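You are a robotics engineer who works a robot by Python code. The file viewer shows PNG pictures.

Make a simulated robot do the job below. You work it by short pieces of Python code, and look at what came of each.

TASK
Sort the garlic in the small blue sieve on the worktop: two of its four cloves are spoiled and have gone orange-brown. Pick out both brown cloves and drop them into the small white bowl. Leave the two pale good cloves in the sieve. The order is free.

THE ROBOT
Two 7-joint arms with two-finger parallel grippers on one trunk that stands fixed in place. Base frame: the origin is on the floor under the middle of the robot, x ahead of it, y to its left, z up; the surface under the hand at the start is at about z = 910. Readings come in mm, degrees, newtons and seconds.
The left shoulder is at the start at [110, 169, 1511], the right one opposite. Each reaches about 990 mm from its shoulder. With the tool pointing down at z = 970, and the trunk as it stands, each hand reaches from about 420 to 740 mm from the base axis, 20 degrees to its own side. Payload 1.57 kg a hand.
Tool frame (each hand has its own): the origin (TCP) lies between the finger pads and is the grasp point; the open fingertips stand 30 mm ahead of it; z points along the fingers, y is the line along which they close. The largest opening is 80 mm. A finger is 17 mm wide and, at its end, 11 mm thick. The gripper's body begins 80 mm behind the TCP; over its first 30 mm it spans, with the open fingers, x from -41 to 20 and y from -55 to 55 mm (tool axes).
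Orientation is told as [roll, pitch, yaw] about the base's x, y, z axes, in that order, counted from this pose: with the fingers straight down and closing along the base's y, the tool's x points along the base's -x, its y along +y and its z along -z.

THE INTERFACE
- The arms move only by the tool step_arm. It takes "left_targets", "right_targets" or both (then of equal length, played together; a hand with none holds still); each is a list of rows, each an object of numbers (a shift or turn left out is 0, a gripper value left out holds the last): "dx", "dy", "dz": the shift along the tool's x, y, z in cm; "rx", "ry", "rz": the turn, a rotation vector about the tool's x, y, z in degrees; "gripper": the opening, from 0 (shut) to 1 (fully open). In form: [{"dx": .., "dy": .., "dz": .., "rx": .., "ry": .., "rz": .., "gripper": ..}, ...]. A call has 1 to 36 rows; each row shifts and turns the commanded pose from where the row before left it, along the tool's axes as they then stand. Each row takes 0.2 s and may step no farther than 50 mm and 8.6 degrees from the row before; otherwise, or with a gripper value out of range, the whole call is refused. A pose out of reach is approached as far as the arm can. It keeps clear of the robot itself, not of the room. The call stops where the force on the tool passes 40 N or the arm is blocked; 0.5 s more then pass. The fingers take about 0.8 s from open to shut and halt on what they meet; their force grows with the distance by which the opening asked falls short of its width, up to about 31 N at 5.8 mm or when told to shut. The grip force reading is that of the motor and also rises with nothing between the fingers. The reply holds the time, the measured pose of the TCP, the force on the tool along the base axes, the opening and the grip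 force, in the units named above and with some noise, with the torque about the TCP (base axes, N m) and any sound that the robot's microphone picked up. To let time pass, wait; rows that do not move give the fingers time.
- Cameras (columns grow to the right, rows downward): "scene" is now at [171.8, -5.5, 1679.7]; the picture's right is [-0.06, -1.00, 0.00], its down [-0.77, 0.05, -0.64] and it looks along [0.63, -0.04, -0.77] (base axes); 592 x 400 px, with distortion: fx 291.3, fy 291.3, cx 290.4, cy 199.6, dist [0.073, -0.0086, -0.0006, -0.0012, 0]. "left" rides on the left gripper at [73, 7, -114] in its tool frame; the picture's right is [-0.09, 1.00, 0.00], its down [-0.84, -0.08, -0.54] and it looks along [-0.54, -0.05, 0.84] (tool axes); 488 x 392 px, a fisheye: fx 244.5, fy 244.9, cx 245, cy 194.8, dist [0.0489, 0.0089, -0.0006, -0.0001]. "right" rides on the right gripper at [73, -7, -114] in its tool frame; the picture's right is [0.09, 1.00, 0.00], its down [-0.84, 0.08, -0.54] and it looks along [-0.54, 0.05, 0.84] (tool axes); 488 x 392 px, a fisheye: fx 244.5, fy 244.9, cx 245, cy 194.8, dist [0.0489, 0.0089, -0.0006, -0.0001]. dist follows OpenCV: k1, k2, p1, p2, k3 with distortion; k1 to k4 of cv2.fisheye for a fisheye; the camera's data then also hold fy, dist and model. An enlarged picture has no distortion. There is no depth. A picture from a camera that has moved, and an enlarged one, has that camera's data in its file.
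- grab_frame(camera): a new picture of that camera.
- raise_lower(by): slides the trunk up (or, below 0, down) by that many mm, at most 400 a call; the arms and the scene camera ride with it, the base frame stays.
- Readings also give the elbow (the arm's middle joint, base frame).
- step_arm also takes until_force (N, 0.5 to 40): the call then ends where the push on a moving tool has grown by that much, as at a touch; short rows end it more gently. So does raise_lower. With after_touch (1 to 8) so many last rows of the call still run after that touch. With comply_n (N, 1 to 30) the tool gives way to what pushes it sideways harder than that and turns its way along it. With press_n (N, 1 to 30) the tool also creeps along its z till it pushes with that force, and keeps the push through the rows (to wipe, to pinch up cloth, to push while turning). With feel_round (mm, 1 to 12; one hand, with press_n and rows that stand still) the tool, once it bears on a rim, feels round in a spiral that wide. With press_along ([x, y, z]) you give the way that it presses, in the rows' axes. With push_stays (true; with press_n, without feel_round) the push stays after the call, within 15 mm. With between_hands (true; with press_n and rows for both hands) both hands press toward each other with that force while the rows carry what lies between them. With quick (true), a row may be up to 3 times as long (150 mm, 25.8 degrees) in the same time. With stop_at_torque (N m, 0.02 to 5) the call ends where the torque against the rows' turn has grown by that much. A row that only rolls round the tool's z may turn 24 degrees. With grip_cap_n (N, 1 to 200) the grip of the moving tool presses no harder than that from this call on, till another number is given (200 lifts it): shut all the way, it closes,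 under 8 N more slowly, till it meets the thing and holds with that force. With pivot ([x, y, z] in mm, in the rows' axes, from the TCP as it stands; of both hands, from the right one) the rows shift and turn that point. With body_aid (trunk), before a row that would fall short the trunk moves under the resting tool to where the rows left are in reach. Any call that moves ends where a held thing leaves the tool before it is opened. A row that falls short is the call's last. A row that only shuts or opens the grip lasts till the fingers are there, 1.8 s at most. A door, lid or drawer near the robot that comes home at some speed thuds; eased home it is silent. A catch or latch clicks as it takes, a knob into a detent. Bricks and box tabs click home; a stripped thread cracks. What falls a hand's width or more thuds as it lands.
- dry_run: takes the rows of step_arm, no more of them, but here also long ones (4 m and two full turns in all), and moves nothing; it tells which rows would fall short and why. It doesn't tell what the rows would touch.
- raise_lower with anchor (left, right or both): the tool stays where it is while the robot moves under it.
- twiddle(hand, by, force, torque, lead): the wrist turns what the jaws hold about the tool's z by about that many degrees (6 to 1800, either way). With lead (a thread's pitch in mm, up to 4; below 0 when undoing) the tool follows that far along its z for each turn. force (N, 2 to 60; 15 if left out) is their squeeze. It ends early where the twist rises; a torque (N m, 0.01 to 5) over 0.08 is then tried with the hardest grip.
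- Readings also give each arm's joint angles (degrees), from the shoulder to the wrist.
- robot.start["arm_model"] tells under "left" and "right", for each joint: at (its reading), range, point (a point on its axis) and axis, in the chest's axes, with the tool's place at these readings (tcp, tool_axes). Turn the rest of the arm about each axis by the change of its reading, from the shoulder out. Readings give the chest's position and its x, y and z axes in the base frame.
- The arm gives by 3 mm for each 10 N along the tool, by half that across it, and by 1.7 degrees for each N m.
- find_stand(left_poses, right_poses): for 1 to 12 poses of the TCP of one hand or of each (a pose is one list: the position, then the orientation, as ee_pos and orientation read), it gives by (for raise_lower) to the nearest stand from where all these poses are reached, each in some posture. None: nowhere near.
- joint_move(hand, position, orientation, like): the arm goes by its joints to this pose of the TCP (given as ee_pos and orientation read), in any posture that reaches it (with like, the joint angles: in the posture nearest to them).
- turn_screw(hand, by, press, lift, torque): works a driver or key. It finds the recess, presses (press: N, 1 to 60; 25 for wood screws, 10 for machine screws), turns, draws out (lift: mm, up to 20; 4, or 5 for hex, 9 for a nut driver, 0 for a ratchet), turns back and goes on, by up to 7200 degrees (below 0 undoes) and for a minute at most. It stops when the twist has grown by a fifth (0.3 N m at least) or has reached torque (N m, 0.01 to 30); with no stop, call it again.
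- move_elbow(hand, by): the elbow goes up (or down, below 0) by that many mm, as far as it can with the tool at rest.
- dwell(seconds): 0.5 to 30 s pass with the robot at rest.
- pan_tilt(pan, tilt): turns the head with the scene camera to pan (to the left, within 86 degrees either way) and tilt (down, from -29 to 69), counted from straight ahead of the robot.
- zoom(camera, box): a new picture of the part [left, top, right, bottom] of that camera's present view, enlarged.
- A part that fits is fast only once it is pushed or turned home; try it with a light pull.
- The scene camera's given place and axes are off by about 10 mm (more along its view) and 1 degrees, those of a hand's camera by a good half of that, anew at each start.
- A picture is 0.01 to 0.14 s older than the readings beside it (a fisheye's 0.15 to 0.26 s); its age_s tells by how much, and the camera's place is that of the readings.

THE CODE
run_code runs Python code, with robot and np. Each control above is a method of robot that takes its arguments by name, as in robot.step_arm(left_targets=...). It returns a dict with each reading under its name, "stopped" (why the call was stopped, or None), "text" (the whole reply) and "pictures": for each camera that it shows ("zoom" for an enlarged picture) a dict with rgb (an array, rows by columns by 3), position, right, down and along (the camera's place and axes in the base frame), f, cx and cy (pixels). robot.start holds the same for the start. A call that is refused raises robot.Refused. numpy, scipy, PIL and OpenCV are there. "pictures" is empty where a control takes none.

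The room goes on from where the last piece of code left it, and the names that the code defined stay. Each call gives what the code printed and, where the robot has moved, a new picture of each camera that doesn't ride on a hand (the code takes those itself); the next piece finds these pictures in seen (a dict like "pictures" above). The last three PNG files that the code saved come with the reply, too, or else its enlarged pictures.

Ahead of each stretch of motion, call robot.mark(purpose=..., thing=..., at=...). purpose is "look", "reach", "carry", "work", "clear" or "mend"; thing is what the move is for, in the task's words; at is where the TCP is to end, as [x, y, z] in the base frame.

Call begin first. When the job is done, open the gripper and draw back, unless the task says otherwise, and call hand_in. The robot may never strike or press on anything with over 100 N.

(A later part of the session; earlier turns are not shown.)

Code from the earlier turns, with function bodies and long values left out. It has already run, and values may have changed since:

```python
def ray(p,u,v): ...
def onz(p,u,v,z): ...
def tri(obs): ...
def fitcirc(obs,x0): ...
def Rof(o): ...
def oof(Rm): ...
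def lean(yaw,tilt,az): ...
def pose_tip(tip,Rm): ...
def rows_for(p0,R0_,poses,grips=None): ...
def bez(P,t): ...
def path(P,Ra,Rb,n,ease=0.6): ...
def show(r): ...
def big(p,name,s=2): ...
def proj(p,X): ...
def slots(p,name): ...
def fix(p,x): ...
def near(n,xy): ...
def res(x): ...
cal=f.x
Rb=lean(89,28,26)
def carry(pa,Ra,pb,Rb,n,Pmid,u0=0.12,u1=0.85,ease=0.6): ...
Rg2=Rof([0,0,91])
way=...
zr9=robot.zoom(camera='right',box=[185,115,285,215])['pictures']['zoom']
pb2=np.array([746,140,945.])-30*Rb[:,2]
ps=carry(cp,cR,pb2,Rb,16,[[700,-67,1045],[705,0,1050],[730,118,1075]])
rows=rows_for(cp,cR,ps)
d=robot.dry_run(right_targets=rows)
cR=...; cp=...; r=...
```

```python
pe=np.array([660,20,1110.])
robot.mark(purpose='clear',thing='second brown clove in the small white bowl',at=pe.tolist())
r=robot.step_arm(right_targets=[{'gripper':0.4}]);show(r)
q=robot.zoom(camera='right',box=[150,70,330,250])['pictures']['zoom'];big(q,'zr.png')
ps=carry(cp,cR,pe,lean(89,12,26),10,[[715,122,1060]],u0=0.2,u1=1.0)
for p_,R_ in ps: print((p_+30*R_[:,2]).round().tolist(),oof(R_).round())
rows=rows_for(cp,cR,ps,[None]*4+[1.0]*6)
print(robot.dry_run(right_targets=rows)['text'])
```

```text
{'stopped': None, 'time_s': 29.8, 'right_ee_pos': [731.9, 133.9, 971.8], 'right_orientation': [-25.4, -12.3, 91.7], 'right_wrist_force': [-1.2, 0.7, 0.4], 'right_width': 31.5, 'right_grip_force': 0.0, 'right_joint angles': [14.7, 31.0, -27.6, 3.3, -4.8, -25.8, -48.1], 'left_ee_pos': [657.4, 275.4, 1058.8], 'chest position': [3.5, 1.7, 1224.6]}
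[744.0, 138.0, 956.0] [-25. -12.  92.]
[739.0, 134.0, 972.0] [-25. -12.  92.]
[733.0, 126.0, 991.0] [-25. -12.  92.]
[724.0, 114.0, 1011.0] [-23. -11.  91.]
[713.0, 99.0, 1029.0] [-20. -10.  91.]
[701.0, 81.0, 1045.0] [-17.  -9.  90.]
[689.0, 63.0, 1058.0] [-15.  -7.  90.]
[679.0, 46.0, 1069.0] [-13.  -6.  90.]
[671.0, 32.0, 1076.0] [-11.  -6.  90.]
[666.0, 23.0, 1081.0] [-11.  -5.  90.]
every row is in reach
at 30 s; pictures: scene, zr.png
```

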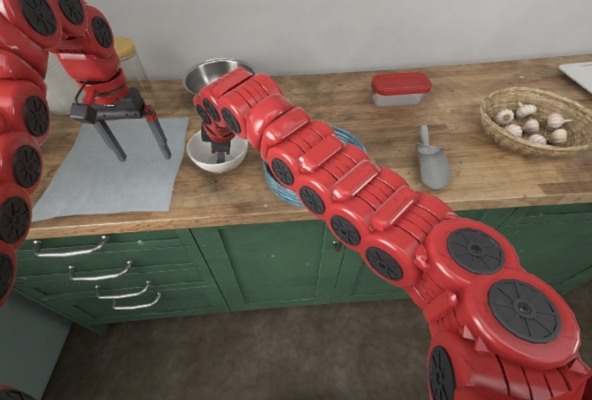

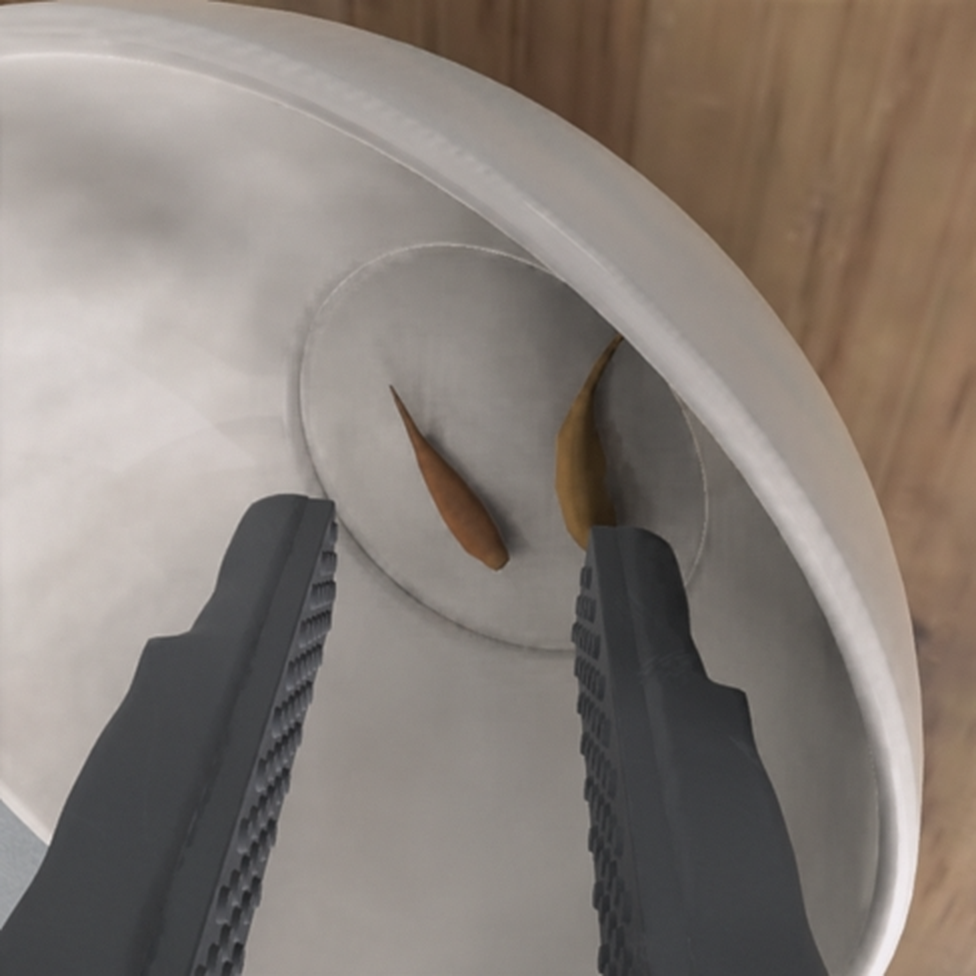

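```python
r=robot.step_arm(right_targets=rows);show(r)
Rf=robot.grab_frame(camera='right')['pictures']['right'];big(Rf,'R.png')
q=robot.zoom(camera='scene',box=[175,115,265,180])['pictures']['zoom'];big(q,'zs.png',1)
q=robot.zoom(camera='left',box=[0,140,100,260])['pictures']['zoom'];big(q,'zl.png',1)
```

```text
{'stopped': None, 'time_s': 32.3, 'right_ee_pos': [658.1, 20.4, 1110.6], 'right_orientation': [-10.9, -5.2, 89.6], 'right_wrist_force': [0.1, 0.4, 0.6], 'right_width': 79.9, 'right_grip_force': 0.0, 'right_joint angles': [27.3, 36.4, -27.8, 8.0, 17.3, -39.8, -50.2], 'left_ee_pos': [657.4, 275.3, 1058.9], 'chest position': [3.4, 1.4, 1223.7]}
at 32 s; pictures: scene, R.png, zs.png, zl.png
```

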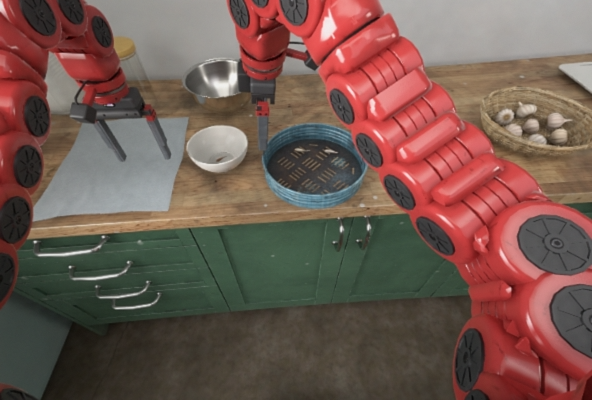

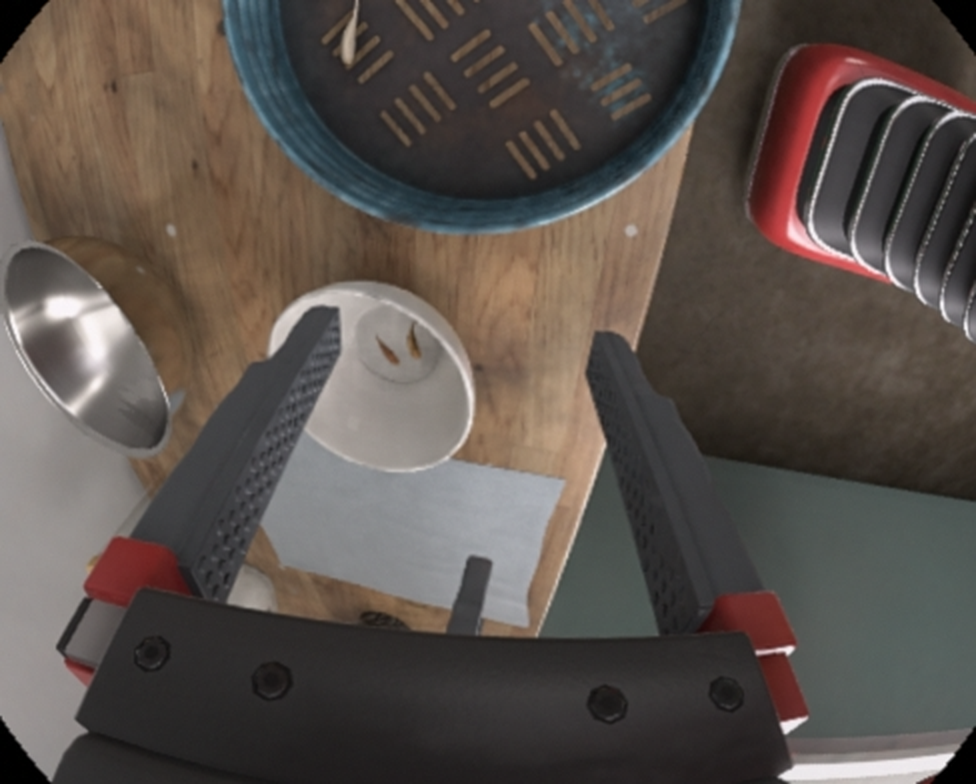

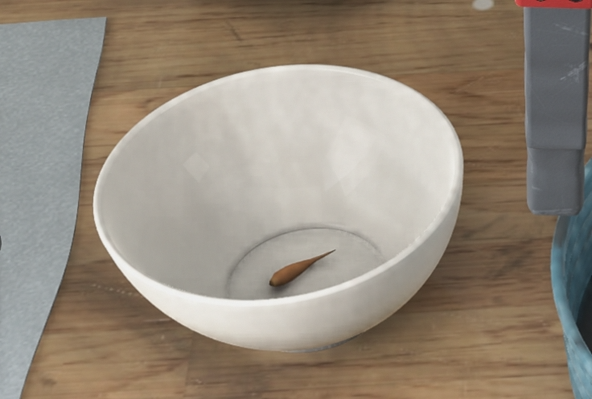

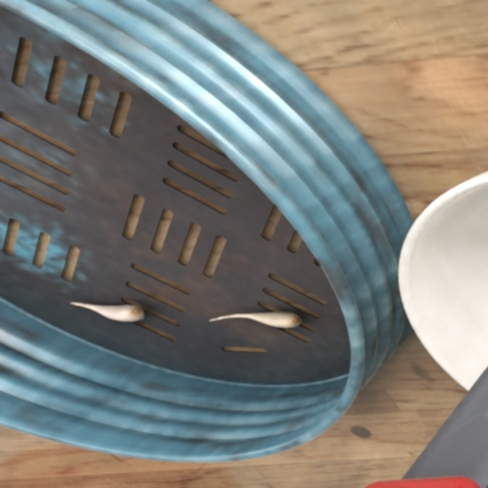

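Request:
hand_in()

```text
Handed in.
```

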